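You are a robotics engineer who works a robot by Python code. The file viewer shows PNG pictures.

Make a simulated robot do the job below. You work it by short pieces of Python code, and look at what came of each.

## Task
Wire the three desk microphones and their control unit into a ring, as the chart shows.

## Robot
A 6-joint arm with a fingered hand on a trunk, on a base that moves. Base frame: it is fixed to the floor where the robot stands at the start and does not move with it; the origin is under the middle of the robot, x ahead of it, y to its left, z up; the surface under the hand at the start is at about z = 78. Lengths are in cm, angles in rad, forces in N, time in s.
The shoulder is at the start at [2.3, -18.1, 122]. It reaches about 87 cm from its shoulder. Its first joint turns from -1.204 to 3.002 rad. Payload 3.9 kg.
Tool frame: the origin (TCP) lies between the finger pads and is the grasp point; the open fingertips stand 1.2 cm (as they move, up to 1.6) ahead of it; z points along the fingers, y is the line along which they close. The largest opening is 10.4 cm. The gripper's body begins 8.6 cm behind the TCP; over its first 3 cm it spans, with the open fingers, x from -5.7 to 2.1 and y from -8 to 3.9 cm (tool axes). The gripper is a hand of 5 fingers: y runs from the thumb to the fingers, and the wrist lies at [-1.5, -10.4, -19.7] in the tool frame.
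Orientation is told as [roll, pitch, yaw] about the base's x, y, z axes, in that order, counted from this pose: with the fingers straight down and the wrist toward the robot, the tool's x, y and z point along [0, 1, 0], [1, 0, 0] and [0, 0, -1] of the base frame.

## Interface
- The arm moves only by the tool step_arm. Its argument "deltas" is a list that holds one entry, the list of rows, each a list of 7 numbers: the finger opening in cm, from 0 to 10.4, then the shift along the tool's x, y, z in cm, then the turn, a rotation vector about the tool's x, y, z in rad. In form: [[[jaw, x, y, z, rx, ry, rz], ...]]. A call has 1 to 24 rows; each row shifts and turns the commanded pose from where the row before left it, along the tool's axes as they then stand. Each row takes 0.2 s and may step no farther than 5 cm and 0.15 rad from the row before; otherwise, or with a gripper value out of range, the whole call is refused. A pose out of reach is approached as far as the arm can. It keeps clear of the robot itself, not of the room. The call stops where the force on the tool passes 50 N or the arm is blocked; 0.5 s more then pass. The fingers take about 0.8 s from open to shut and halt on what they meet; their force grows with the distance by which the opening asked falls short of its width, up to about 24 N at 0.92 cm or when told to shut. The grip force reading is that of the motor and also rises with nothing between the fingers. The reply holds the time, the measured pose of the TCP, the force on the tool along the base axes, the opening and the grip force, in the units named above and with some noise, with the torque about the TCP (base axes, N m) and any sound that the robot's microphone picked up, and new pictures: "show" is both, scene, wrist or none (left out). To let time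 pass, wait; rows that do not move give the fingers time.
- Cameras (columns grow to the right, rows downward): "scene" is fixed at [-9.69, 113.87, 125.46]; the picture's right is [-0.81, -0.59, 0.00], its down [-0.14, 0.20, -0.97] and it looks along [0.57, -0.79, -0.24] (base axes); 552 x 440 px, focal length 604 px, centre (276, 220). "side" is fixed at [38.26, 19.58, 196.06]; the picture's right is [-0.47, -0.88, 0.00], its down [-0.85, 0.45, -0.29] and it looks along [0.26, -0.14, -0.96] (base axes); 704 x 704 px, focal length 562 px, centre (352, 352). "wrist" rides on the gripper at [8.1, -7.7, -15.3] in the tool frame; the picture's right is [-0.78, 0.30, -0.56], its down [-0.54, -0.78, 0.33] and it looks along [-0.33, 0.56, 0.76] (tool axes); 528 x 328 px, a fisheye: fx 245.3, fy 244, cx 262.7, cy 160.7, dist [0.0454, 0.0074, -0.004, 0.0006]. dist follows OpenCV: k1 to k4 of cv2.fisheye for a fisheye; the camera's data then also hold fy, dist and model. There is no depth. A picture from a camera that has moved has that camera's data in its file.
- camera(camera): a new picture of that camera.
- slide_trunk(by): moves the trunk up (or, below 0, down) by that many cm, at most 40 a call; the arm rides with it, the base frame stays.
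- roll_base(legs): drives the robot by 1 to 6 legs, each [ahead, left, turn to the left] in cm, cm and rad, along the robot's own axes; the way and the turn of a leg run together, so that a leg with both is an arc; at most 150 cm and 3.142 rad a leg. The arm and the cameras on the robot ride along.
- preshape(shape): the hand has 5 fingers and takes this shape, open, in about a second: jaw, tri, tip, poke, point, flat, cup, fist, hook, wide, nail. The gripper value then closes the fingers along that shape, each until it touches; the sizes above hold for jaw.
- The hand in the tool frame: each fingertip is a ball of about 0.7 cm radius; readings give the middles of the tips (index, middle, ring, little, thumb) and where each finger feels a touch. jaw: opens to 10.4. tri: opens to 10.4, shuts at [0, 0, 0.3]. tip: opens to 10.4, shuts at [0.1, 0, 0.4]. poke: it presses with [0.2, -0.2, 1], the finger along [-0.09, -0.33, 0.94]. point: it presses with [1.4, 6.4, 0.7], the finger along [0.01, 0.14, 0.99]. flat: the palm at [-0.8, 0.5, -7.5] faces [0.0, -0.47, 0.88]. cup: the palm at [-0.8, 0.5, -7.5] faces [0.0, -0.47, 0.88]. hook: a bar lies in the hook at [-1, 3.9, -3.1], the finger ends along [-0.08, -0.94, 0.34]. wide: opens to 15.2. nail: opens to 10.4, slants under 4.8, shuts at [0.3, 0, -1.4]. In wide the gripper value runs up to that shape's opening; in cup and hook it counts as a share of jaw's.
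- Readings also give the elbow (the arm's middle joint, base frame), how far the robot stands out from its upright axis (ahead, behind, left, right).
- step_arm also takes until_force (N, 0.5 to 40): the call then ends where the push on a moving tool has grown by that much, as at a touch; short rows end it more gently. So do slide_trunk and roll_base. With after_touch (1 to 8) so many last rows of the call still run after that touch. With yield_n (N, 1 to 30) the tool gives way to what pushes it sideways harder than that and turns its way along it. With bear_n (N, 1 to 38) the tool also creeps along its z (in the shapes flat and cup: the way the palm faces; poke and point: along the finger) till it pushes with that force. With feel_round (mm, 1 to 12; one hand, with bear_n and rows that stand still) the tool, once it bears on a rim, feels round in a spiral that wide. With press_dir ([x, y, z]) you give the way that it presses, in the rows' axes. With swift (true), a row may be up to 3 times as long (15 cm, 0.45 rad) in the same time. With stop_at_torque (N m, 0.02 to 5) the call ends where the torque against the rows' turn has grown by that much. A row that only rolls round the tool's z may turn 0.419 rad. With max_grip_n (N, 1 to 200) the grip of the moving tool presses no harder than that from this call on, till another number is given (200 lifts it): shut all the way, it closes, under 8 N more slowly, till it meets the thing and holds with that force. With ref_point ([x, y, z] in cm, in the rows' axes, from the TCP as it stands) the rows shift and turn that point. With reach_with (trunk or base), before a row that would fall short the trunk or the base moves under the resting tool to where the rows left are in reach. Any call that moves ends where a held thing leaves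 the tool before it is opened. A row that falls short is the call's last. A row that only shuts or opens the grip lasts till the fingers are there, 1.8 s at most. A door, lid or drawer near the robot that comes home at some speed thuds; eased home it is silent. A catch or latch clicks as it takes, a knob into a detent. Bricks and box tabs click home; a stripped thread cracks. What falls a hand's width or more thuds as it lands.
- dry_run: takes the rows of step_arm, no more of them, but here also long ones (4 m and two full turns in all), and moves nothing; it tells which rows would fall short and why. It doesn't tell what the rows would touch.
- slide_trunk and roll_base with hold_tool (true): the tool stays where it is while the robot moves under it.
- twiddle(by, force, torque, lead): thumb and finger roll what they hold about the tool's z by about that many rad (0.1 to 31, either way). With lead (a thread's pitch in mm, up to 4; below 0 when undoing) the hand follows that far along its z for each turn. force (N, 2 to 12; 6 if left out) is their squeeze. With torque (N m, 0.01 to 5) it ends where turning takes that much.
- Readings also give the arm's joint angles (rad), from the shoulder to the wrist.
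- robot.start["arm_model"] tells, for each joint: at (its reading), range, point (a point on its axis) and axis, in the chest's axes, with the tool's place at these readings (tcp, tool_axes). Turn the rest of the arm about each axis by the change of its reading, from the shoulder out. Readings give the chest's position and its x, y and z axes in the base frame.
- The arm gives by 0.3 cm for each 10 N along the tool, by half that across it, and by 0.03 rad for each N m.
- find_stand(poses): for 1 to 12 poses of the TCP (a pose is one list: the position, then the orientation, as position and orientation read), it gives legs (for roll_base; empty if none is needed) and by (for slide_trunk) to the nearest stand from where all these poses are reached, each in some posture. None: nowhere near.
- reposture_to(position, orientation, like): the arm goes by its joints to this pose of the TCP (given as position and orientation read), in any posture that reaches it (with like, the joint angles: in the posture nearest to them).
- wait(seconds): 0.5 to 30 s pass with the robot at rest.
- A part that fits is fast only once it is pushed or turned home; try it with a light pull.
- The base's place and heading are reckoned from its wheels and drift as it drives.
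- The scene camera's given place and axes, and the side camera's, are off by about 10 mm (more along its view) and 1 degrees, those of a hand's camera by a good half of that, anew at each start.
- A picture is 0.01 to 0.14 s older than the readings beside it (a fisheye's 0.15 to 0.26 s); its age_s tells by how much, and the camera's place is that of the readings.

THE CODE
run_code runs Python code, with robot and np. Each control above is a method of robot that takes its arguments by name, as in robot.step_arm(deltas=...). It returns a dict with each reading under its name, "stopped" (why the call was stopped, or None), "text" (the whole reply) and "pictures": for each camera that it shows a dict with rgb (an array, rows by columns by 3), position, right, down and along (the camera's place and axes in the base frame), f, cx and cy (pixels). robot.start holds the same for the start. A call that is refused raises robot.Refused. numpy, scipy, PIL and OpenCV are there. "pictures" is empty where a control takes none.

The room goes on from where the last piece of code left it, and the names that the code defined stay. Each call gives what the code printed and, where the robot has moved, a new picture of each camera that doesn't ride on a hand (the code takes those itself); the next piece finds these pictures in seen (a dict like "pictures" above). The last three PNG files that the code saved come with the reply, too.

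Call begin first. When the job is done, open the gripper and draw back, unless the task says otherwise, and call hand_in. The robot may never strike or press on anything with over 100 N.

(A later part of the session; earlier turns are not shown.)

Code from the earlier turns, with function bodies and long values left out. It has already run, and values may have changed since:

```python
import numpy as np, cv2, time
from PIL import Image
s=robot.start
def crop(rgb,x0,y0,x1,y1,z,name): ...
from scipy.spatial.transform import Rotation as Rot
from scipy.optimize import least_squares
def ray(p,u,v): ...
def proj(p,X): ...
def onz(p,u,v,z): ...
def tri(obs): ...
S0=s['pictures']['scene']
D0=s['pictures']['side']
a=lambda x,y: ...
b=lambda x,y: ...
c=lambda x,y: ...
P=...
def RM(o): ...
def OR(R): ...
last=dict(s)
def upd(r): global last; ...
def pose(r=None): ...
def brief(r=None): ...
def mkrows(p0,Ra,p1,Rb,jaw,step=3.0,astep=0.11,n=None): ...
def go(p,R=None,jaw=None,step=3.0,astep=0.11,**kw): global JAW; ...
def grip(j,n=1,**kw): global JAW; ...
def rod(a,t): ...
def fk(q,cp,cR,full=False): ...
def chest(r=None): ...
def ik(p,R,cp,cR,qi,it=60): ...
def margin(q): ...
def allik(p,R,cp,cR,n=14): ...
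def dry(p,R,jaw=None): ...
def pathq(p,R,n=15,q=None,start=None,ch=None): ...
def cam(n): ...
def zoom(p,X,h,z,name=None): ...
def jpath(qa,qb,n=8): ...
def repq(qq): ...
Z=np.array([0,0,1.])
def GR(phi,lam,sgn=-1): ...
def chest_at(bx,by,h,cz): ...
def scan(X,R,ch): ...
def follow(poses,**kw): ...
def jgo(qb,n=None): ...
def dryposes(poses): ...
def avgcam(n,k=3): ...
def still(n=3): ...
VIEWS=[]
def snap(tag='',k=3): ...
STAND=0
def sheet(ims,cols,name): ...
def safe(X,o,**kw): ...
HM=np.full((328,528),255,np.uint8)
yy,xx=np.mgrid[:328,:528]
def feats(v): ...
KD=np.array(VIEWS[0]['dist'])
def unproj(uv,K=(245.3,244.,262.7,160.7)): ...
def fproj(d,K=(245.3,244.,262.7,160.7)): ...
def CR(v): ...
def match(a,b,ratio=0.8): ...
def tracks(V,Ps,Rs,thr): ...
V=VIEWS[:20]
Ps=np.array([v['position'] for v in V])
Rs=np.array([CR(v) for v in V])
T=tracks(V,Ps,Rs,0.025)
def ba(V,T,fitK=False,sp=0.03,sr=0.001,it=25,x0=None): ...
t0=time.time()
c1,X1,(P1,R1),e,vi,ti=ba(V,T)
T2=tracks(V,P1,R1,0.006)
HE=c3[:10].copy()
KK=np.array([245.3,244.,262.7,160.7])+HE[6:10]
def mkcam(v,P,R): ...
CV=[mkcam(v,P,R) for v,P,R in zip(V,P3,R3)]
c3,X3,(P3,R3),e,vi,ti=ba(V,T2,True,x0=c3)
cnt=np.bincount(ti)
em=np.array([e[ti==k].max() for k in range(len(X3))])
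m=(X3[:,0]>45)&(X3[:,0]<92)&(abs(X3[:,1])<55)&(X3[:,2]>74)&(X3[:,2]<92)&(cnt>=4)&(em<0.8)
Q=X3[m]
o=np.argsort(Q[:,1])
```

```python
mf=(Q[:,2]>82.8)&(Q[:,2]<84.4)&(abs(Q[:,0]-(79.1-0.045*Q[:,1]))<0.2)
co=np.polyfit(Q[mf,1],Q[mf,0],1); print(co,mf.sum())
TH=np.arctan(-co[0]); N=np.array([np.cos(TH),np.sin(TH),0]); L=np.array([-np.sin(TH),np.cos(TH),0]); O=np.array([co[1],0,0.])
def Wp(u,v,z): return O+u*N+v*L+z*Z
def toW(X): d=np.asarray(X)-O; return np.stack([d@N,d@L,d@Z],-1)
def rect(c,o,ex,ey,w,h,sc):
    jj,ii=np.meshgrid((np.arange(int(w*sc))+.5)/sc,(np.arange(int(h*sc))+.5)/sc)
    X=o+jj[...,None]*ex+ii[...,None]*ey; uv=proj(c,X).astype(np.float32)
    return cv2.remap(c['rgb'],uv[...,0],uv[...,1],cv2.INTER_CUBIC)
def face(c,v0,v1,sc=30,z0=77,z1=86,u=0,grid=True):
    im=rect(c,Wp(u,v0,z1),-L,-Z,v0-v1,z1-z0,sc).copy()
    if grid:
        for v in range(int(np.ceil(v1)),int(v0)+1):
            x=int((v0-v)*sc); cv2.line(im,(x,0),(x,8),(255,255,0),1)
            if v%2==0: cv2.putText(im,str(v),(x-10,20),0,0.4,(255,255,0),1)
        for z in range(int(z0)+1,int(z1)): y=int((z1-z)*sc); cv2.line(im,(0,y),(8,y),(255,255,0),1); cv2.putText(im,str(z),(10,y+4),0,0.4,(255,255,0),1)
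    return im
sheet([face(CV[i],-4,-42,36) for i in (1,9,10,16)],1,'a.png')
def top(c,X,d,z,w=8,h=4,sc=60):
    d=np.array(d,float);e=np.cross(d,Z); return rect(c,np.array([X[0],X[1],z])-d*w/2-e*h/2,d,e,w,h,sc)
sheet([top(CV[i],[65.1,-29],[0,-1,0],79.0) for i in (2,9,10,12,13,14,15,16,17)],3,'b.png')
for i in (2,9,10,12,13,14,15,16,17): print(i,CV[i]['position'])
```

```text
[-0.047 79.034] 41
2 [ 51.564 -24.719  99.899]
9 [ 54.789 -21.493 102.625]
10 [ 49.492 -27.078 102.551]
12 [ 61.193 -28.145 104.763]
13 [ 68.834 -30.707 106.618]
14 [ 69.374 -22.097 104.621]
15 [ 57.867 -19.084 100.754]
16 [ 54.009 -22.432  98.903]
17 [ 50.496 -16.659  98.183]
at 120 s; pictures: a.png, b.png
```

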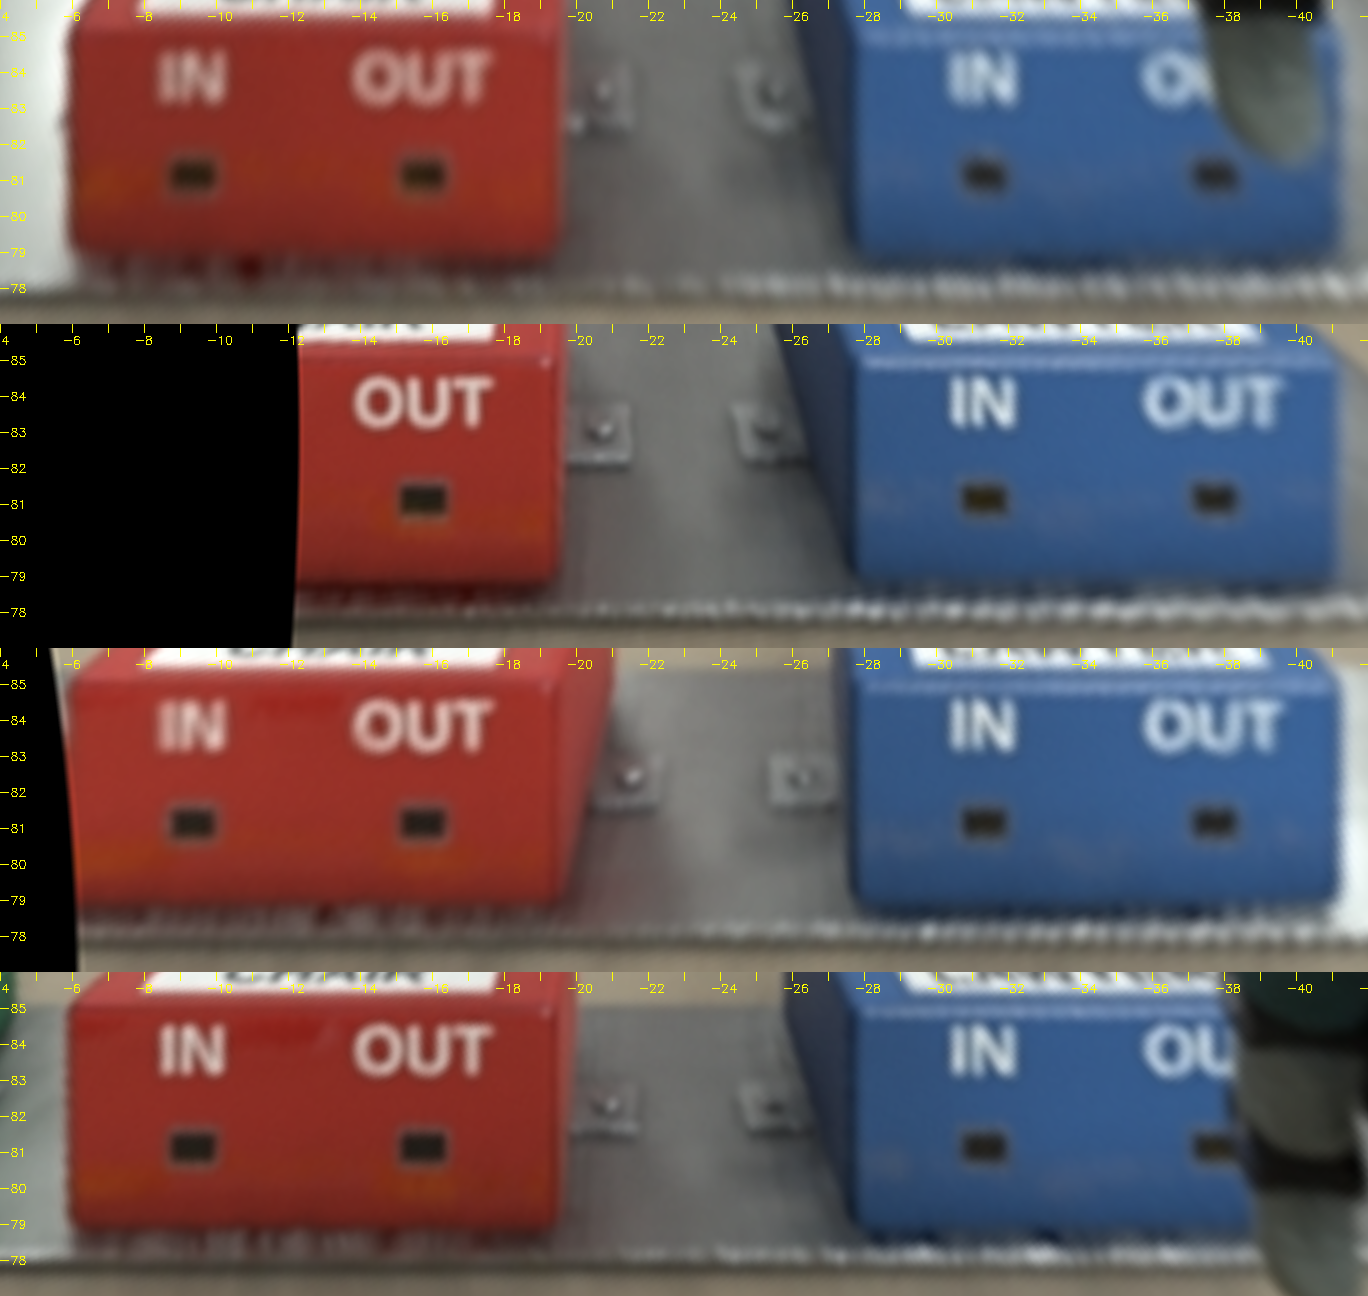

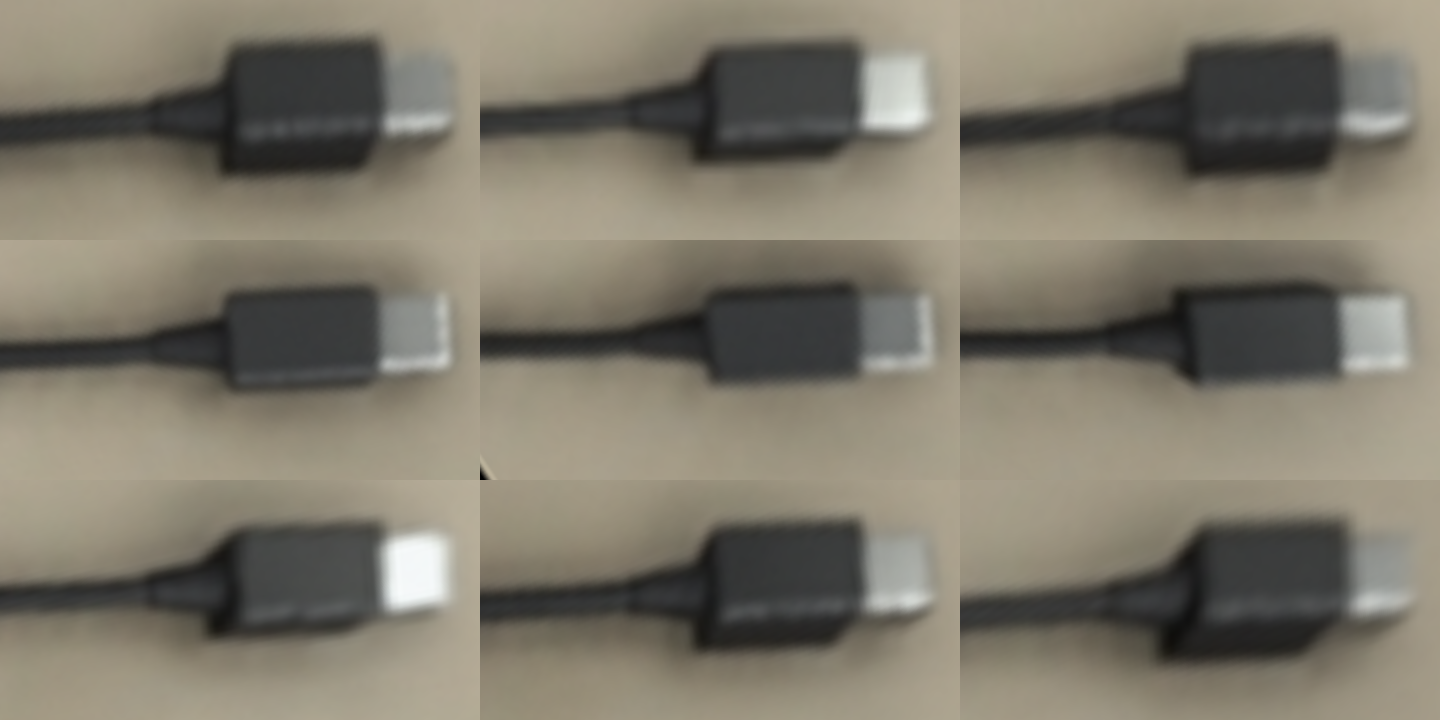

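```python
SOCK={'C_IN':-9.35,'C_OUT':-15.75,'L_IN':-31.35,'L_OUT':-37.75,'G_IN':12.65,'G_OUT':6.25}; ZS=81.13
sheet([face(CV[i],50,2,28) for i in (0,3,4,5)],1,'b.png')
def corr(c,x):
    R=CR(c)@Rot.from_rotvec(x[3:6]).as_matrix(); d=dict(c); d.update(position=c['position']+x[:3],right=R[:,0],down=R[:,1],along=R[:,2]); return d
names=list(P)
def resf(x):
    Sx,Dx=corr(S0,x[:6]),corr(D0,x[6:12]); out=[x[:3]/1,x[3:6]/.017,x[6:9]/1,x[9:12]/.017]
    for k,n in enumerate(names):
        X=x[12+3*k:15+3*k]
        out+=[(proj(Sx,X)-P[n][0][1:])/.6,(proj(Dx,X)-P[n][1][1:])/.6]
        if n in SOCK: out.append((X-Wp(0,SOCK[n],ZS))/.05)
        if n[0] in 'YB': out.append([(X[2]-78.65)/.1])
        if n=='B2R': out.append((X[:2]-[65.45,-30.05])/.1)
        if n=='Y1R': out.append((X[:2]-[78.0,-47.6])/.5)
        if n[:3]=='ctl': out.append([(X[2]-85.0)/.3,toW(X)[0]/.3])
    return np.concatenate(out)
x0=np.r_[np.zeros(12),np.concatenate([tri(P[n])[0] for n in names])]
f=least_squares(resf,x0,loss='soft_l1'); XS,XD=f.x[:6],f.x[6:12]; print(f.cost,XS,XD)
for k,n in enumerate(names): print(n,f.x[12+3*k:15+3*k],toW(f.x[12+3*k:15+3*k]))
def side(k=2): return corr(avgcam('side',k),XD)
def scene(k=2): return corr(avgcam('scene',k),XS)
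def topmap(c=None,name='a.png',z=78.4,sc=11,x0=100,x1=40,y0=60,y1=-62):
    c=c or side(); im=rect(c,np.array([x0,y0,z]),np.array([0,-1.,0]),np.array([-1.,0,0]),y0-y1,x0-x1,sc).copy()
    st=10 if sc<20 else 5
    for y in range(int(np.ceil(y1/st))*st,int(y0)+1,st):
        px=int((y0-y)*sc); cv2.putText(im,str(y),(px-10,14),0,0.45,(255,255,0),1)
        for x in range(int(np.ceil(x1/st))*st,int(x0)+1,st): cv2.drawMarker(im,(px,int((x0-x)*sc)),(0,255,255),0,5,1)
    for x in range(int(np.ceil(x1/st))*st,int(x0)+1,st): cv2.putText(im,str(x),(2,int((x0-x)*sc)+4),0,0.45,(255,255,0),1)
    if name: Image.fromarray(im).save(name)
    return im
topmap(corr(D0,XD));
```

```text
6.339494132791499 [-0.544  1.181 -0.985 -0.006 -0.003 -0.003] [-0.421 -0.407 -0.841 -0.001  0.004 -0.002]
Y1L [71.922 30.621 78.67 ] [-5.663 30.922 78.67 ]
B1L [65.961 33.541 78.642] [-11.48   34.119  78.642]
Y2L [53.981 28.674 78.678] [-23.676  29.822  78.678]
B2L [63.577 12.469 78.657] [-14.853  13.183  78.657]
B1R [67.867 -8.861 78.655] [-11.572  -8.325  78.655]
B2R [ 65.474 -30.067  78.694] [-14.961 -29.396  78.694]
Y1R [ 78.01  -47.719  78.654] [ -3.27  -47.618  78.654]
Y2R [ 52.239 -50.07   78.641] [-29.123 -48.753  78.641]
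G_IN [78.432 12.626 81.131] [-0.007 12.64  81.131]
G_OUT [78.73   6.25  81.119] [-0.01   6.258 81.119]
C_IN [79.48  -9.337 81.134] [ 0.006 -9.348 81.134]
C_OUT [ 79.784 -15.724  81.126] [  0.009 -15.742  81.126]
L_IN [ 80.509 -31.319  81.128] [ -0.001 -31.354  81.128]
L_OUT [ 80.804 -37.708  81.125] [ -0.008 -37.749  81.125]
ctlFL [77.093 45.942 84.977] [ 0.224 45.983 84.977]
ctlFR [77.994 24.544 84.977] [ 0.116 24.566 84.977]
mic_g [ 94.046   9.973 109.873] [ 15.464   9.255 109.873]
micbase [86.994  9.873 87.443] [ 8.415  9.487 87.443]
at 120 s; pictures: b.png, a.png
```

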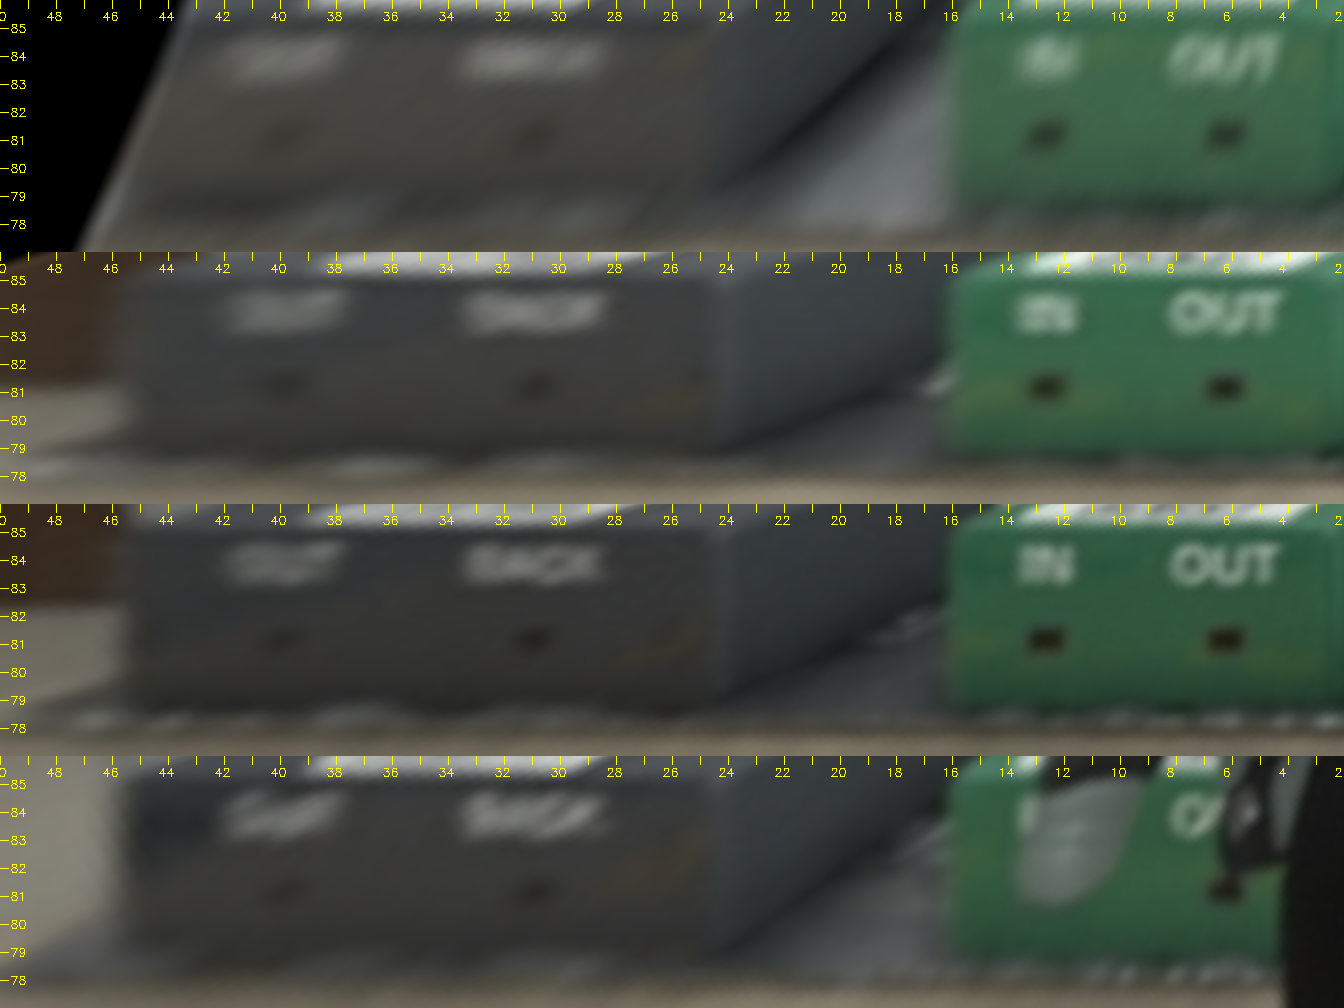

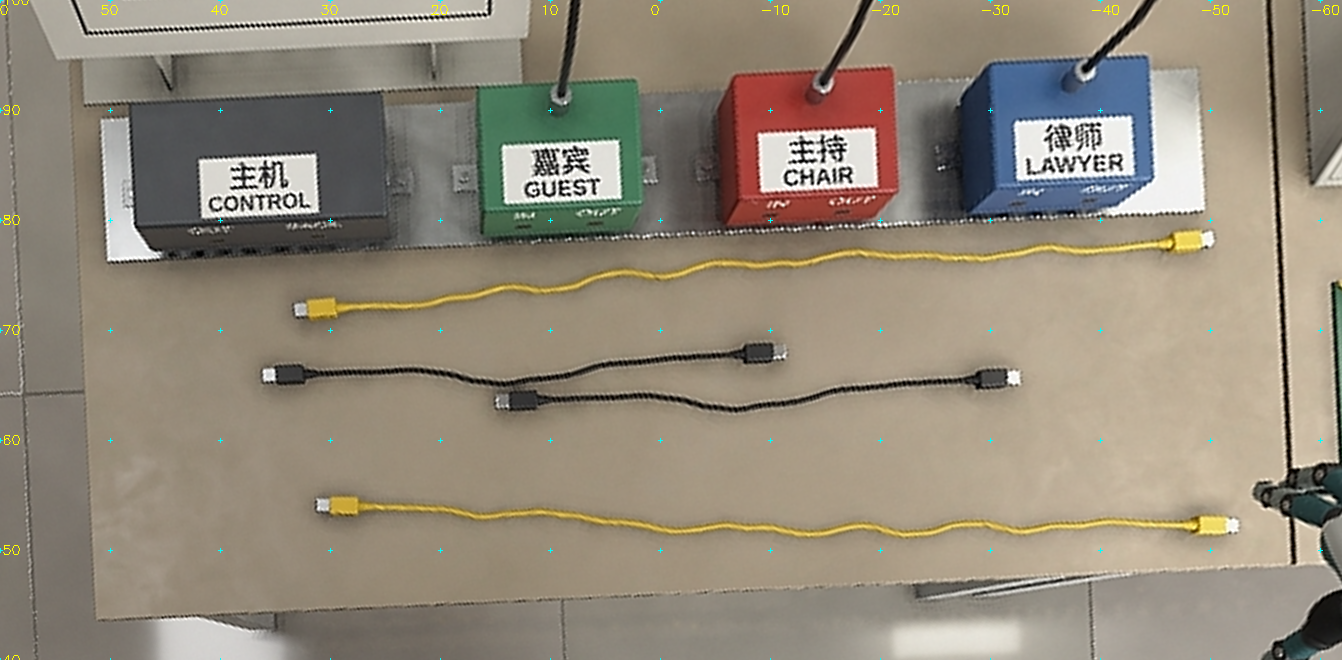

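```python
SOCK.update(K_OUT=39.9,K_BACK=30.9)
def chest_at(bx,by,h,cz):
    d=cz-122; pit=np.interp(cz,[110,119.6,122,132,135],[0.13,0.0654,0.048,-0.005,-0.02]); cx=np.interp(cz,[110,119.6,122,132,135],[1,-1.23,-1.82,-2.82,-3])
    Rz=Rot.from_euler('z',h).as_matrix()
    return np.array([bx,by,0])+Rz@np.array([cx,-0.45,cz]),Rz@Rot.from_euler('y',pit).as_matrix()
def qual(q): return min(margin(q),1.25-q[1],q[3]-0.45,-q[5]-0.1)
def chain(poses,ch,q=None,n=3):
    q=np.array([0.4,0.4,0,1.4,0.4,-1.1,0.]) if q is None else q
    q,ok=ik(*poses[0],*ch,q,40)
    if not ok: return -1,[]
    m=qual(q); qs=[q]
    for (pa,Ra),(pb,Rb) in zip(poses,poses[1:]):
        rv=Rot.from_matrix(Ra.T@Rb).as_rotvec(); k=max(1,int(np.linalg.norm(rv)/0.4+np.linalg.norm(pb-pa)/15))
        for i in range(1,k+1):
            q,ok=ik(pa+(pb-pa)*i/k,Ra@Rot.from_rotvec(rv*i/k).as_matrix(),*ch,q,25)
            if not ok: return -1,[]
            m=min(m,qual(q))
        qs.append(q)
    return m,qs
def edge(y): return 46.1-0.047*y
def search(poses,hs=(-15,0,15,30,45,60,75),dys=(-40,-30,-20,-10,0,10,20,30,40,50),czs=(122,132),top=6,gap=30):
    yc=np.mean([p[1] for p,_ in poses]); res=[]
    for h in hs:
        for dy in dys:
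            for cz in czs:
                by=yc+dy; m,qs=chain(poses,chest_at(edge(by)-gap,by,np.radians(h),cz))
                if m>0: res.append((round(float(m),2),h,round(float(edge(by)-gap),1),round(float(by),1),cz,qs))
    res.sort(key=lambda r:-r[0])
    for r_ in res[:top]: print(r_[:5],r_[5][0].round(2),r_[5][-1].round(2))
    return res
def job(X,phi,sock,sgn,lam):
    X=np.array(X,float)
    return [(X,GR(phi,lam,sgn)),(X+[0,0,5],GR(phi,lam,sgn)),(Wp(-9,SOCK[sock],83),GR(TH,lam,sgn)),(Wp(-1.4,SOCK[sock],81.5),GR(TH,lam,sgn))]
t0=time.time()
JA=job([78,-47.7,79],-np.pi/2,'L_OUT',-1,0.5); JB=job([65.5,-30,79],-np.pi/2,'L_IN',-1,0.5)
print('A');_=search(JA);print('B');_=search(JB);print('AB');_=search(JA+JB); print(time.time()-t0)
```

```text
A
(0.61, 45, 18.1, -42.8, 132) [ 0.1   0.23  0.    1.29 -0.57 -1.25  0.75] [-0.03  0.53  0.    1.6   0.78 -0.81 -1.09]
(0.58, 30, 17.6, -32.8, 132) [ 0.18  0.17  0.    1.21 -0.59 -1.07  0.56] [ 0.15  0.45  0.    1.46  0.93 -0.98 -1.45]
(0.55, 15, 17.2, -22.8, 122) [ 0.35  0.15  0.    1.43 -0.44 -1.19  0.14] [ 0.41  0.44  0.    1.54  0.99 -1.33 -1.51]
(0.52, 15, 17.2, -22.8, 132) [ 0.33  0.12  0.    1.02 -0.58 -0.87  0.36] [ 0.41  0.34  0.    1.17  0.98 -1.16 -1.79]
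(0.51, 15, 16.7, -12.8, 132) [ 0.32  0.31  0.    0.98 -0.37 -0.77  0.27] [ 0.47  0.52  0.    0.96  1.21 -1.18 -1.99]
(0.49, 60, 19.1, -62.8, 132) [ 0.34  0.15  0.    0.99 -0.66 -1.38  0.97] [ 0.15  0.36  0.    1.43  0.41 -0.8  -0.81]
B
(0.37, 60, 18.0, -40.8, 132) [ 0.01  0.    0.    1.44 -0.79 -1.52  0.95] [-0.34  0.76  0.    1.68  0.64 -0.52 -0.6 ]
(0.33, 45, 17.5, -30.8, 132) [-0.05 -0.06  0.    1.5  -0.86 -1.34  0.76] [-0.16  0.7   0.    1.63  0.95 -0.69 -1.1 ]
(0.32, 15, 16.6, -10.8, 132) [-0.01 -0.06  0.    1.47 -0.74 -0.99  0.34] [ 0.43  0.45  0.    1.08  1.12 -1.17 -1.89]
(0.31, 30, 17.1, -20.8, 132) [-0.07 -0.07  0.    1.52 -0.84 -1.16  0.57] [ 0.09  0.59  0.    1.45  1.11 -0.93 -1.51]
(0.3, 0, 16.1, -0.8, 122) [ 0.18 -0.09  0.    1.69 -0.51 -1.15 -0.14] [ 0.83  0.35  0.    0.9   1.01 -1.46 -1.99]
(0.29, 15, 16.6, -10.8, 122) [ 0.05 -0.1   0.    1.83 -0.67 -1.26  0.08] [ 0.4   0.58  0.    1.48  1.15 -1.3  -1.58]
AB
(0.32, 60, 18.3, -46.8, 132) [-0.1   0.42  0.    1.43 -0.37 -1.41  0.98] [-0.14  0.59  0.    1.62  0.57 -0.68 -0.7 ]
(0.25, 75, 18.8, -56.8, 132) [-0.14  0.51  0.    1.42 -0.24 -1.54  1.18] [-0.23  0.69  0.    1.57  0.37 -0.59 -0.28]
(0.23, 60, 18.8, -56.8, 132) [ 0.17  0.24  0.    1.19 -0.57 -1.41  0.94] [ 0.16  0.35  0.    1.42  0.41 -0.8  -0.81]
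(0.22, 45, 17.8, -36.8, 132) [-0.02  0.36  0.    1.38 -0.44 -1.23  0.77] [-0.02  0.52  0.    1.59  0.77 -0.81 -1.09]
(0.2, 30, 16.9, -16.8, 132) [-0.    0.51  0.    1.25 -0.26 -0.93  0.57] [ 0.05  0.69  0.    1.42  1.26 -0.9  -1.58]
(0.19, 15, 16.4, -6.8, 132) [ 0.34  0.41  0.    0.89 -0.25 -0.68  0.21] [ 0.47  0.52  0.    0.98  1.2  -1.18 -1.98]
19.669772386550903
at 120 s; pictures: none, as the robot has not moved
```

```python
TR=np.eye(3); Tt=np.zeros(3)   # world = TR@odom+Tt
def pose(r=None):
    r=r or last
    return TR@np.array(r['position'],float)+Tt,TR@RM(r['orientation'])
def chest(r=None):
    r=r or last
    return TR@np.array(r['chest position'])+Tt,TR@np.array(r['chest axes']).T
def base():
    x,y,h=last['robot x, y, heading']; p=TR@[x,y,0]+Tt; return np.array([p[0],p[1],h+np.arctan2(TR[1,0],TR[0,0])])
def brief(r=None):
    r=r or last; p,R=pose(r)
    print('t',r['clock'],'p',p.round(2),'W',toW(p).round(2),'o',OR(R).round(3),'F',r.get('mean force',r['contact_force']),'T',r['wrist_torque'],'w',r['gripper_width'],'g',r['gripper_force'],'stop',r['stopped'],'q',np.round(r['joint angles'],2))
    ex={k:v for k,v in r.items() if k not in s and k not in('text','pictures','mean force',"joints allow a turn about the tool's z of")}
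    if ex: print('   ',ex)
def wc(v,T=None):
    R_,t_=T or (TR,Tt); R=CR(v); P=v['position']+R@HE[:3]; R=R@Rot.from_rotvec(HE[3:6]).as_matrix()
    return mkcam(v,R_@P+t_,R_@R)
HE=c3[:10].copy(); KK=np.array([245.3,244.,262.7,160.7])+HE[6:10]
CV=[mkcam(v,P_,R_) for v,P_,R_ in zip(V,P3,R3)]
def setmap(V,T,X,e,ti):
    global MAPX,MAPD,MAPI
    MAPX=X; D=[];I=[]
    for k,(g,_) in enumerate(T):
        if np.median(e[ti==k])<0.5:
            for a,i in g: D.append(V[a]['de'][i]); I.append(k)
    MAPD=np.array(D); MAPI=np.array(I)
setmap(V,T2,X3,e,ti)
def mapmatch(v,gate=25):
    kp,de=feats(v); c=wc(v); D=2-2*de@MAPD.T; j=D.argmin(1); d1=D[np.arange(len(j)),j]
    D[MAPI[None,:]==MAPI[j][:,None]]=9; ok=(d1<0.8**2*D.min(1))&(d1<0.2)
    X=MAPX[MAPI[j]]; ok&=np.linalg.norm(proj(c,X)-kp,axis=1)<gate
    return X[ok],kp[ok]
def reloc(vs,gate=30,apply=True):
    global TR,Tt
    M=[mapmatch(v,gate) for v in vs]; ctr=pose()[0]
    def Tx(x):
        dR=Rot.from_rotvec(x[3:]).as_matrix(); return dR@TR,dR@(Tt-ctr)+ctr+x[:3]
    def rs(x):
        out=[]
        for v,(X,kp) in zip(vs,M):
            c=wc(v,Tx(x)); far=np.linalg.norm(X-c['position'],axis=1)>90
            out.append(((proj(c,X)-kp)*np.where(far,0.3,1)[:,None]).ravel())
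        return np.r_[np.concatenate(out),x[2]/0.05*.4,x[3:5]/0.001*.4]
    f=least_squares(rs,np.zeros(6),loss='soft_l1',f_scale=1.,x_scale=[1,1,1,.01,.01,.01]); f=least_squares(rs,f.x,loss='cauchy',f_scale=.4,x_scale=[1,1,1,.01,.01,.01])
    near=[int((np.linalg.norm(X-ctr,axis=1)<50).sum()) for X,_ in M]
    print('reloc n',[len(X) for X,_ in M],'near',near,'med',np.median(abs(f.fun)).round(2),'d',f.x[:3].round(3),(f.x[3:]*1e3).round(1))
    if apply: TR,Tt=Tx(f.x)
def drive(x,y,hdeg,**kw):
    global STAND
    bx,by,h=base(); d=np.array([x-bx,y-by]); c_,s_=np.cos(h),np.sin(h); legs=[]
    if np.linalg.norm(d)>0.5: legs.append([float(c_*d[0]+s_*d[1]),float(-s_*d[0]+c_*d[1]),0.])
    if abs(np.radians(hdeg)-h)>0.01: legs.append([0.,0.,float(np.radians(hdeg)-h)])
    r=upd(robot.roll_base(legs=legs,**kw)); STAND+=1; print('base',base()); brief(); return r
reloc([VIEWS[10]],apply=False)
safe([47,-30,102],[0,-0.3,-0.2]); drive(16.3,-10.8,15)
```

```text
reloc n [362] near [134] med 0.04 d [-0.03   0.088 -0.02 ] [-0.4 -0.6  0.5]
base [ 16.11  -10.87    0.261]
t 125.3 p [ 69.61 -27.32 101.8 ] W [-10.7  -26.85 101.8 ] o [ 0.001 -0.304  0.067] F [-0.3, 1.0, 0.3] T [0.02, 0.0, -0.03] w 3.91 g 0.0 stop None q [ 0.06  0.22  0.    2.19 -0.02 -1.32  0.28]
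at 125 s; pictures: scene, side
```

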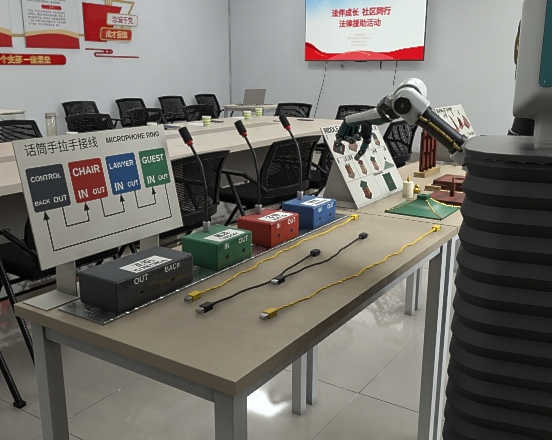

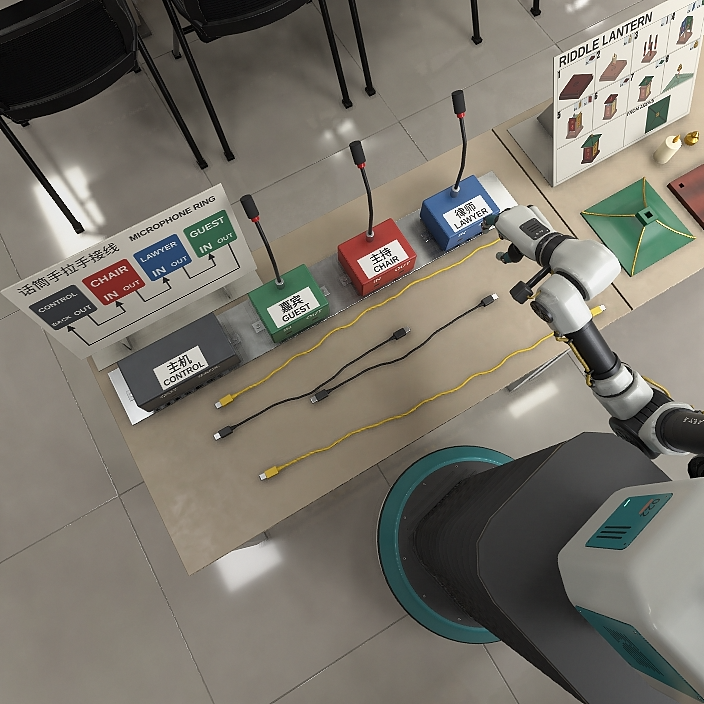

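```python
def show(vs,name='w.png',z=2,marks=None,cols=2,box=None):
    ims=[]
    for v in vs:
        c=wc(v) if 'read' in v else v
        x0,y0,x1,y1=box or (0,0,528,328)
        im=cv2.resize(c['rgb'][y0:y1,x0:x1],None,fx=z,fy=z,interpolation=cv2.INTER_CUBIC)
        for X in (marks or []):
            u,v_=(proj(c,X)+.5-[x0,y0])*z-.5; cv2.circle(im,(int(round(u*8)),int(round(v_*8))),12,(0,255,0),-1,cv2.LINE_AA,3)
        ims.append(im)
    sheet(ims,min(cols,len(ims)),name)
def sockmarks(): return [Wp(0,v,ZS) for v in SOCK.values()]
LAM=0.5
vs=[snap()]; reloc(vs)
safe([66,-33,92],[0,-0.4,-0.3]); vs.append(snap()); reloc(vs[-1:])
safe(Wp(-10,-33,88),GR(-0.7,LAM)); vs.append(snap()); reloc(vs[-1:])
safe(Wp(-8,-31.35,84),GR(TH,LAM)); vs.append(snap()); reloc(vs[-1:]); brief()
reloc(vs[1:]); print(base())
show(vs,z=1.5,marks=sockmarks())
```

```text
reloc n [293] near [82] med 0.05 d [-0.017 -0.063  0.068] [ 0.2 -0.4 -0.5]
reloc n [305] near [143] med 0.07 d [-0.073 -0.054 -0.015] [-1.1  0.1  1.3]
reloc n [91] near [52] med 0.15 d [ 0.004  0.123 -0.093] [ 0.7 -0.3 -0.1]
reloc n [17] near [14] med 0.6 d [ 0.188 -0.489 -0.016] [ 0.2  0.1 14.6]
t 133.4 p [ 72.45 -32.33  84.06] W [ -8.1  -31.98  84.06] o [-0.502  0.004  1.632] F [0.08, 0.08, 0.31] T [0.01, 0.0, 0.02] w 3.91 g 0.1 stop None q [ 0.14  0.57  0.    1.55  1.16 -1.14 -1.63]
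reloc n [307, 91, 17] near [145, 52, 14] med 0.11 d [-0.211  0.379  0.095] [ -0.6  -0.2 -14.4]
[ 16.064 -11.081   0.26 ]
at 133 s; pictures: scene, side, w.png
```

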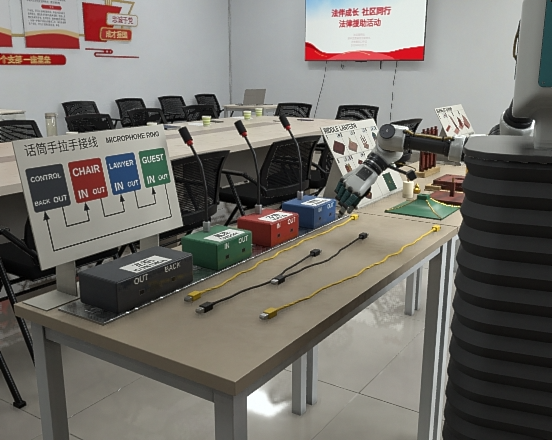

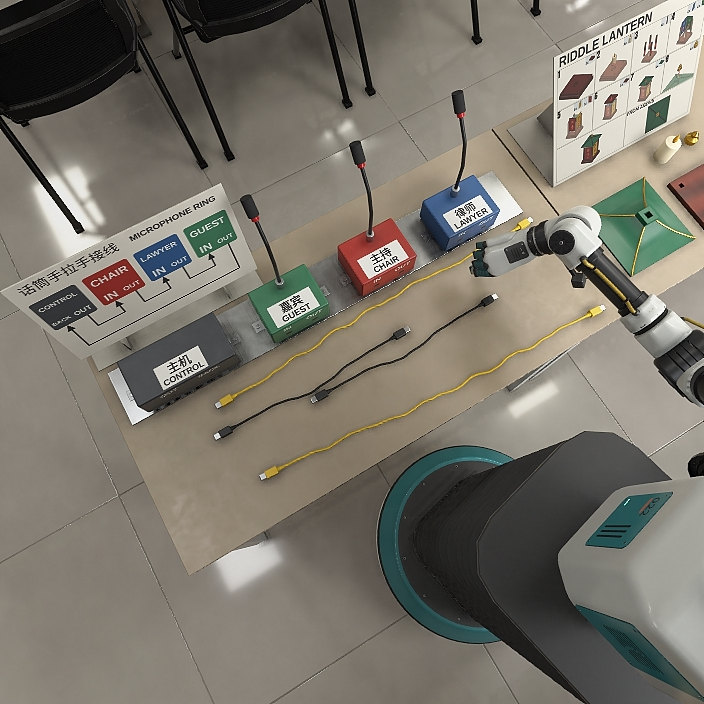

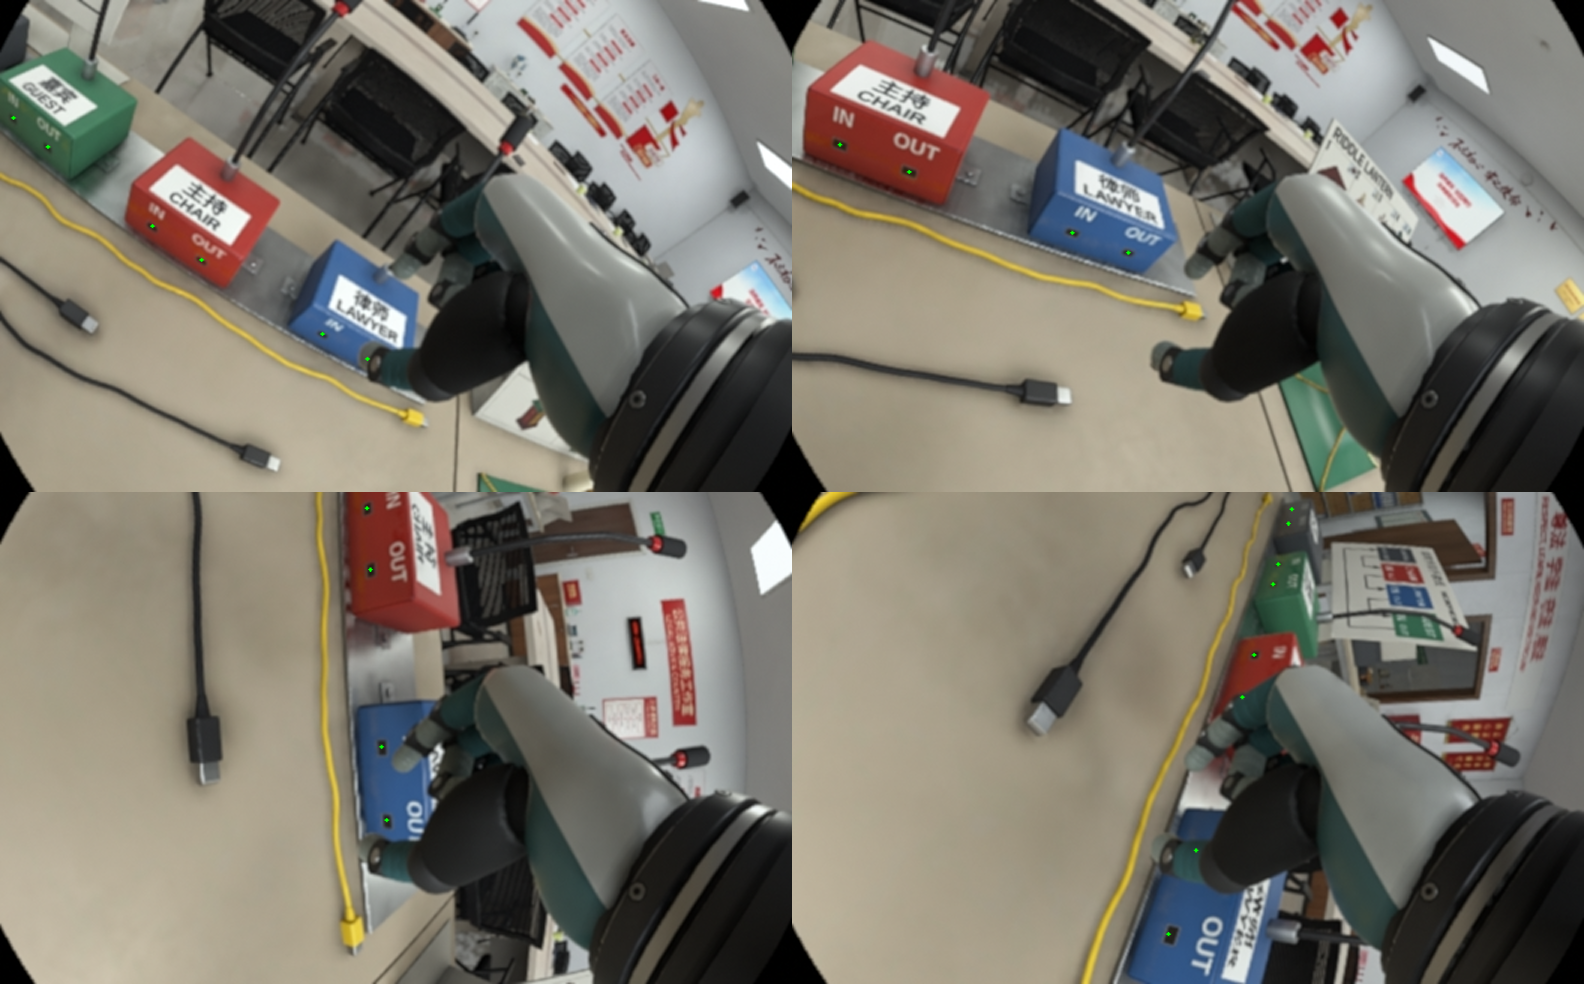

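```python
def sockoff(c,names=None,verbose=True):
    out={}
    for n in names or SOCK:
        X=Wp(0,SOCK[n],ZS); uv=proj(c,X); d=c['position']-X; dist=np.linalg.norm(d)
        if c.get('model')=='fisheye':
            if not(6<uv[0]<521 and 6<uv[1]<321) or dist>45: continue
            if HM[int(uv[1])-4:int(uv[1])+5,int(uv[0])-4:int(uv[0])+5].min()==0: continue
        if -d@N/dist<0.2: continue
        sc=20; im=rect(c,Wp(0,SOCK[n]+1.6,ZS+1.3),-L,-Z,3.2,2.6,sc).astype(np.float32); g=im.max(2)
        jj,ii=np.meshgrid((np.arange(g.shape[1])+.5)/sc-1.6,(np.arange(g.shape[0])+.5)/sc-1.3)
        from scipy.special import erf
        def mod(x):
            m=(erf((jj-x[0]+.64)/x[2])-erf((jj-x[0]-.64)/x[2]))*(erf((ii-x[1]+.43)/x[3])-erf((ii-x[1]-.43)/x[3]))/4
            A=np.stack([m,m*0+1,jj,ii],-1).reshape(-1,4); co=np.linalg.lstsq(A,g.ravel(),rcond=None)[0]; return A@co-g.ravel(),co
        f=least_squares(lambda x:mod(x)[0],[0,0,.2,.2],bounds=([-.9,-.8,.05,.05],[.9,.8,.8,.8])); co=mod(f.x)[1]; rms=f.fun.std()
        out[n]=(-f.x[0],-f.x[1],-co[0]/rms)
        if verbose: print('   ',n,'dv %.3f dz %.3f snr %.0f dist %.0f cos %.2f'%(*out[n],dist,-d@N/dist))
    return out
for v in vs: print('view'); sockoff(wc(v))
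DIM=np.array([2.5,1.55,1.2,1.2,1.2,0.8])
def boxfaces(x0,x1,w,h):
    c=lambda x,y,z:[x,y*w/2,z*h/2]
    return [([c(x0,-1,1),c(x1,-1,1),c(x1,1,1),c(x0,1,1)],[0,0,1]),([c(x0,1,-1),c(x1,1,-1),c(x1,1,1),c(x0,1,1)],[0,1,0]),([c(x0,-1,-1),c(x1,-1,-1),c(x1,-1,1),c(x0,-1,1)],[0,-1,0]),
            ([c(x1,-1,-1),c(x1,1,-1),c(x1,1,1),c(x1,-1,1)],[1,0,0]),([c(x0,-1,-1),c(x0,1,-1),c(x0,1,1),c(x0,-1,1)],[-1,0,0]),([c(x0,-1,-1),c(x1,-1,-1),c(x1,1,-1),c(x0,1,-1)],[0,0,-1])]
def plugparts(D):
    a=np.linspace(0,2*np.pi,12,endpoint=False); h=D[0]/2
    boot=np.r_[np.c_[a*0-h,.42*np.cos(a),.42*np.sin(a)],np.c_[a*0-h-1.3,.27*np.cos(a),.27*np.sin(a)]]
    return boxfaces(-h,h,D[1],D[2]),boxfaces(h,h+D[3],D[4],D[5]),boot
SS=8
def render(c,P,R,D,box):
    x0,y0,x1,y1=box; lab=np.zeros(((y1-y0)*SS,(x1-x0)*SS),np.uint8); body,nose,boot=plugparts(D); cp=R.T@(c['position']-P)
    px=lambda pts:np.round(((proj(c,np.array(pts)@R.T+P)-[x0,y0]+.5)*SS-.5)*16).astype(np.int32)
    def dbox(F,k0):
        for k,(pts,n) in enumerate(F):
            if (cp-np.array(pts[0]))@n>0: cv2.fillConvexPoly(lab,px(pts),k0+k,8,4)
    def dboot(): cv2.fillConvexPoly(lab,cv2.convexHull(px(boot)),13,8,4)
    if cp[0]<=D[0]/2: dbox(nose,7)
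    if cp[0]>=-D[0]/2: dboot()
    dbox(body,1)
    if cp[0]>D[0]/2: dbox(nose,7)
    if cp[0]<-D[0]/2: dboot()
    return lab
def plugres(c,P,R,D,box,mask,sig=0.95):
    lab=render(c,P,R,D,box); x0,y0,x1,y1=box; w,h=x1-x0,y1-y0; cols=[]
    for k in range(14):
        m=(lab==k)
        m=cv2.GaussianBlur(cv2.resize(m.astype(np.float32),(w,h),interpolation=cv2.INTER_AREA),(0,0),sig) if m.any() else np.zeros((h,w),np.float32)
        cols.append(m[mask])
    yy,xx=np.nonzero(mask); xx=xx/w-.5; yy=yy/h-.5
    A=np.stack(cols+[cols[0]*xx,cols[0]*yy],1).astype(float); I=c['rgb'][y0:y1,x0:x1][mask].astype(float)
    # sides of one part are tied loosely to its top face
    Rg=np.zeros((12,16))
    for i,k in enumerate([2,3,4,5,6,13]): Rg[i,k]=.7;Rg[i,1]=-.7
    for i,k in enumerate([8,9,10,11,12]): Rg[6+i,k]=.5;Rg[6+i,7]=-.5
    co=np.linalg.solve(A.T@A+Rg.T@Rg+1e-4*np.eye(16),A.T@I); return (A@co-I).ravel()
def plugwin(c,P,R,D,occ=None,grow=4):
    uv=proj(c,np.array([[x,y,z] for x in(-2.7,2.6) for y in(-.9,.9) for z in(-.7,.7)])@R.T+P); H,W_=c['rgb'].shape[:2]
    box=(max(0,int(uv[:,0].min())-6),max(0,int(uv[:,1].min())-6),min(W_,int(uv[:,0].max())+7),min(H,int(uv[:,1].max())+7))
    lab=render(c,P,R,D,box); m=cv2.resize((lab>0).astype(np.float32),(box[2]-box[0],box[3]-box[1]),interpolation=cv2.INTER_AREA)>.1
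    m=cv2.dilate(m.astype(np.uint8),cv2.getStructuringElement(cv2.MORPH_ELLIPSE,(2*grow+1,2*grow+1)))
    e=proj(c,P+R@[-2.9,0,0])-box[:2]; rr=np.linalg.norm(proj(c,P+R@[-2.9,0,0])-proj(c,P+R@[-2.2,0,0])); cv2.circle(m,(int(round(e[0])),int(round(e[1]))),int(rr)+1,0,-1)
    if occ is not None: m=m&(occ[box[1]:box[3],box[0]:box[2]]>0)
    return box,m>0
def overlay(c,P,R,D=None,z=8,h=36,ctr=None):
    D=DIM if D is None else D; ctr=P if ctr is None else ctr
    im=zoom(c,ctr,h,z).copy(); u0=proj(c,ctr); cp=R.T@(c['position']-P); body,nose,boot=plugparts(D)
    for F,col in((body,(0,255,0)),(nose,(255,0,255))):
        for pts,n in F:
            if (cp-np.array(pts[0]))@n>0: cv2.polylines(im,[np.round((proj(c,np.array(pts)@R.T+P)-u0+h)*z*16).astype(np.int32)],True,col,1,cv2.LINE_AA,4)
    return im
def gn(fun,x,steps,it=8):
    x=np.array(x,float); steps=np.array(steps,float); r=fun(x); rho=lambda r:np.sum(np.sqrt(r*r+100))
    for k in range(it):
        J=np.stack([(fun(x+steps*e)-fun(x-steps*e))/2 for e in np.eye(len(x))],1); w=1/np.sqrt(r*r+100)
        d=-np.linalg.solve(J.T@(J*w[:,None])+1e-6*np.eye(len(x)),J.T@(w*r))*steps; best=None
        for a_ in(2,1,.4):
            r2=fun(x+a_*d)
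            if rho(r2)<rho(r) and(best is None or rho(r2)<rho(best[1])): best=(x+a_*d,r2)
        if best is None: break
        x,r=best
    return x,r
RZ=lambda a:Rot.from_euler('z',a).as_matrix()
cs=[CV[i] for i in(2,10,12,13,15,16)]+[wc(v) for v in vs[1:]]
x=np.r_[65.47,-30.05,78.6,-1.54,DIM]
for rep in range(2):
    wins=[plugwin(c,x[:3],RZ(x[3]),x[4:],HM) for c in cs]
    x,r=gn(lambda x:np.concatenate([plugres(c,x[:3],RZ(x[3]),x[4:],*w) for c,w in zip(cs,wins)]),x,[.03]*3+[.02]+[.04]*6,5); print(x,r.std())
sheet([overlay(c,x[:3],RZ(x[3]),x[4:],z=6) for c in cs],3,'a.png')
```

```text
view
    C_IN dv -0.006 dz -0.188 snr 42 dist 42 cos 0.56
    C_OUT dv -0.027 dz -0.214 snr 43 dist 41 cos 0.57
    L_IN dv -0.087 dz -0.139 snr 33 dist 43 cos 0.55
view
    C_IN dv 0.013 dz -0.021 snr 37 dist 35 cos 0.71
    C_OUT dv 0.002 dz -0.001 snr 34 dist 34 cos 0.74
    L_IN dv -0.012 dz -0.018 snr 41 dist 35 cos 0.70
    L_OUT dv -0.002 dz -0.039 snr 38 dist 38 cos 0.65
view
    C_IN dv -0.104 dz 0.055 snr 7 dist 37 cos 0.71
    C_OUT dv -0.078 dz 0.054 snr 38 dist 34 cos 0.78
view
    C_IN dv -0.054 dz 0.124 snr 39 dist 40 cos 0.57
    L_OUT dv -0.028 dz 0.228 snr 31 dist 26 cos 0.87
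[ 65.523 -30.066  78.6    -1.533   2.5     1.534   1.198   1.169   1.304   0.749] 11.108457012915645
[ 65.523 -30.066  78.6    -1.533   2.5     1.534   1.198   1.169   1.304   0.749] 11.049499858919209
at 133 s; pictures: a.png
```

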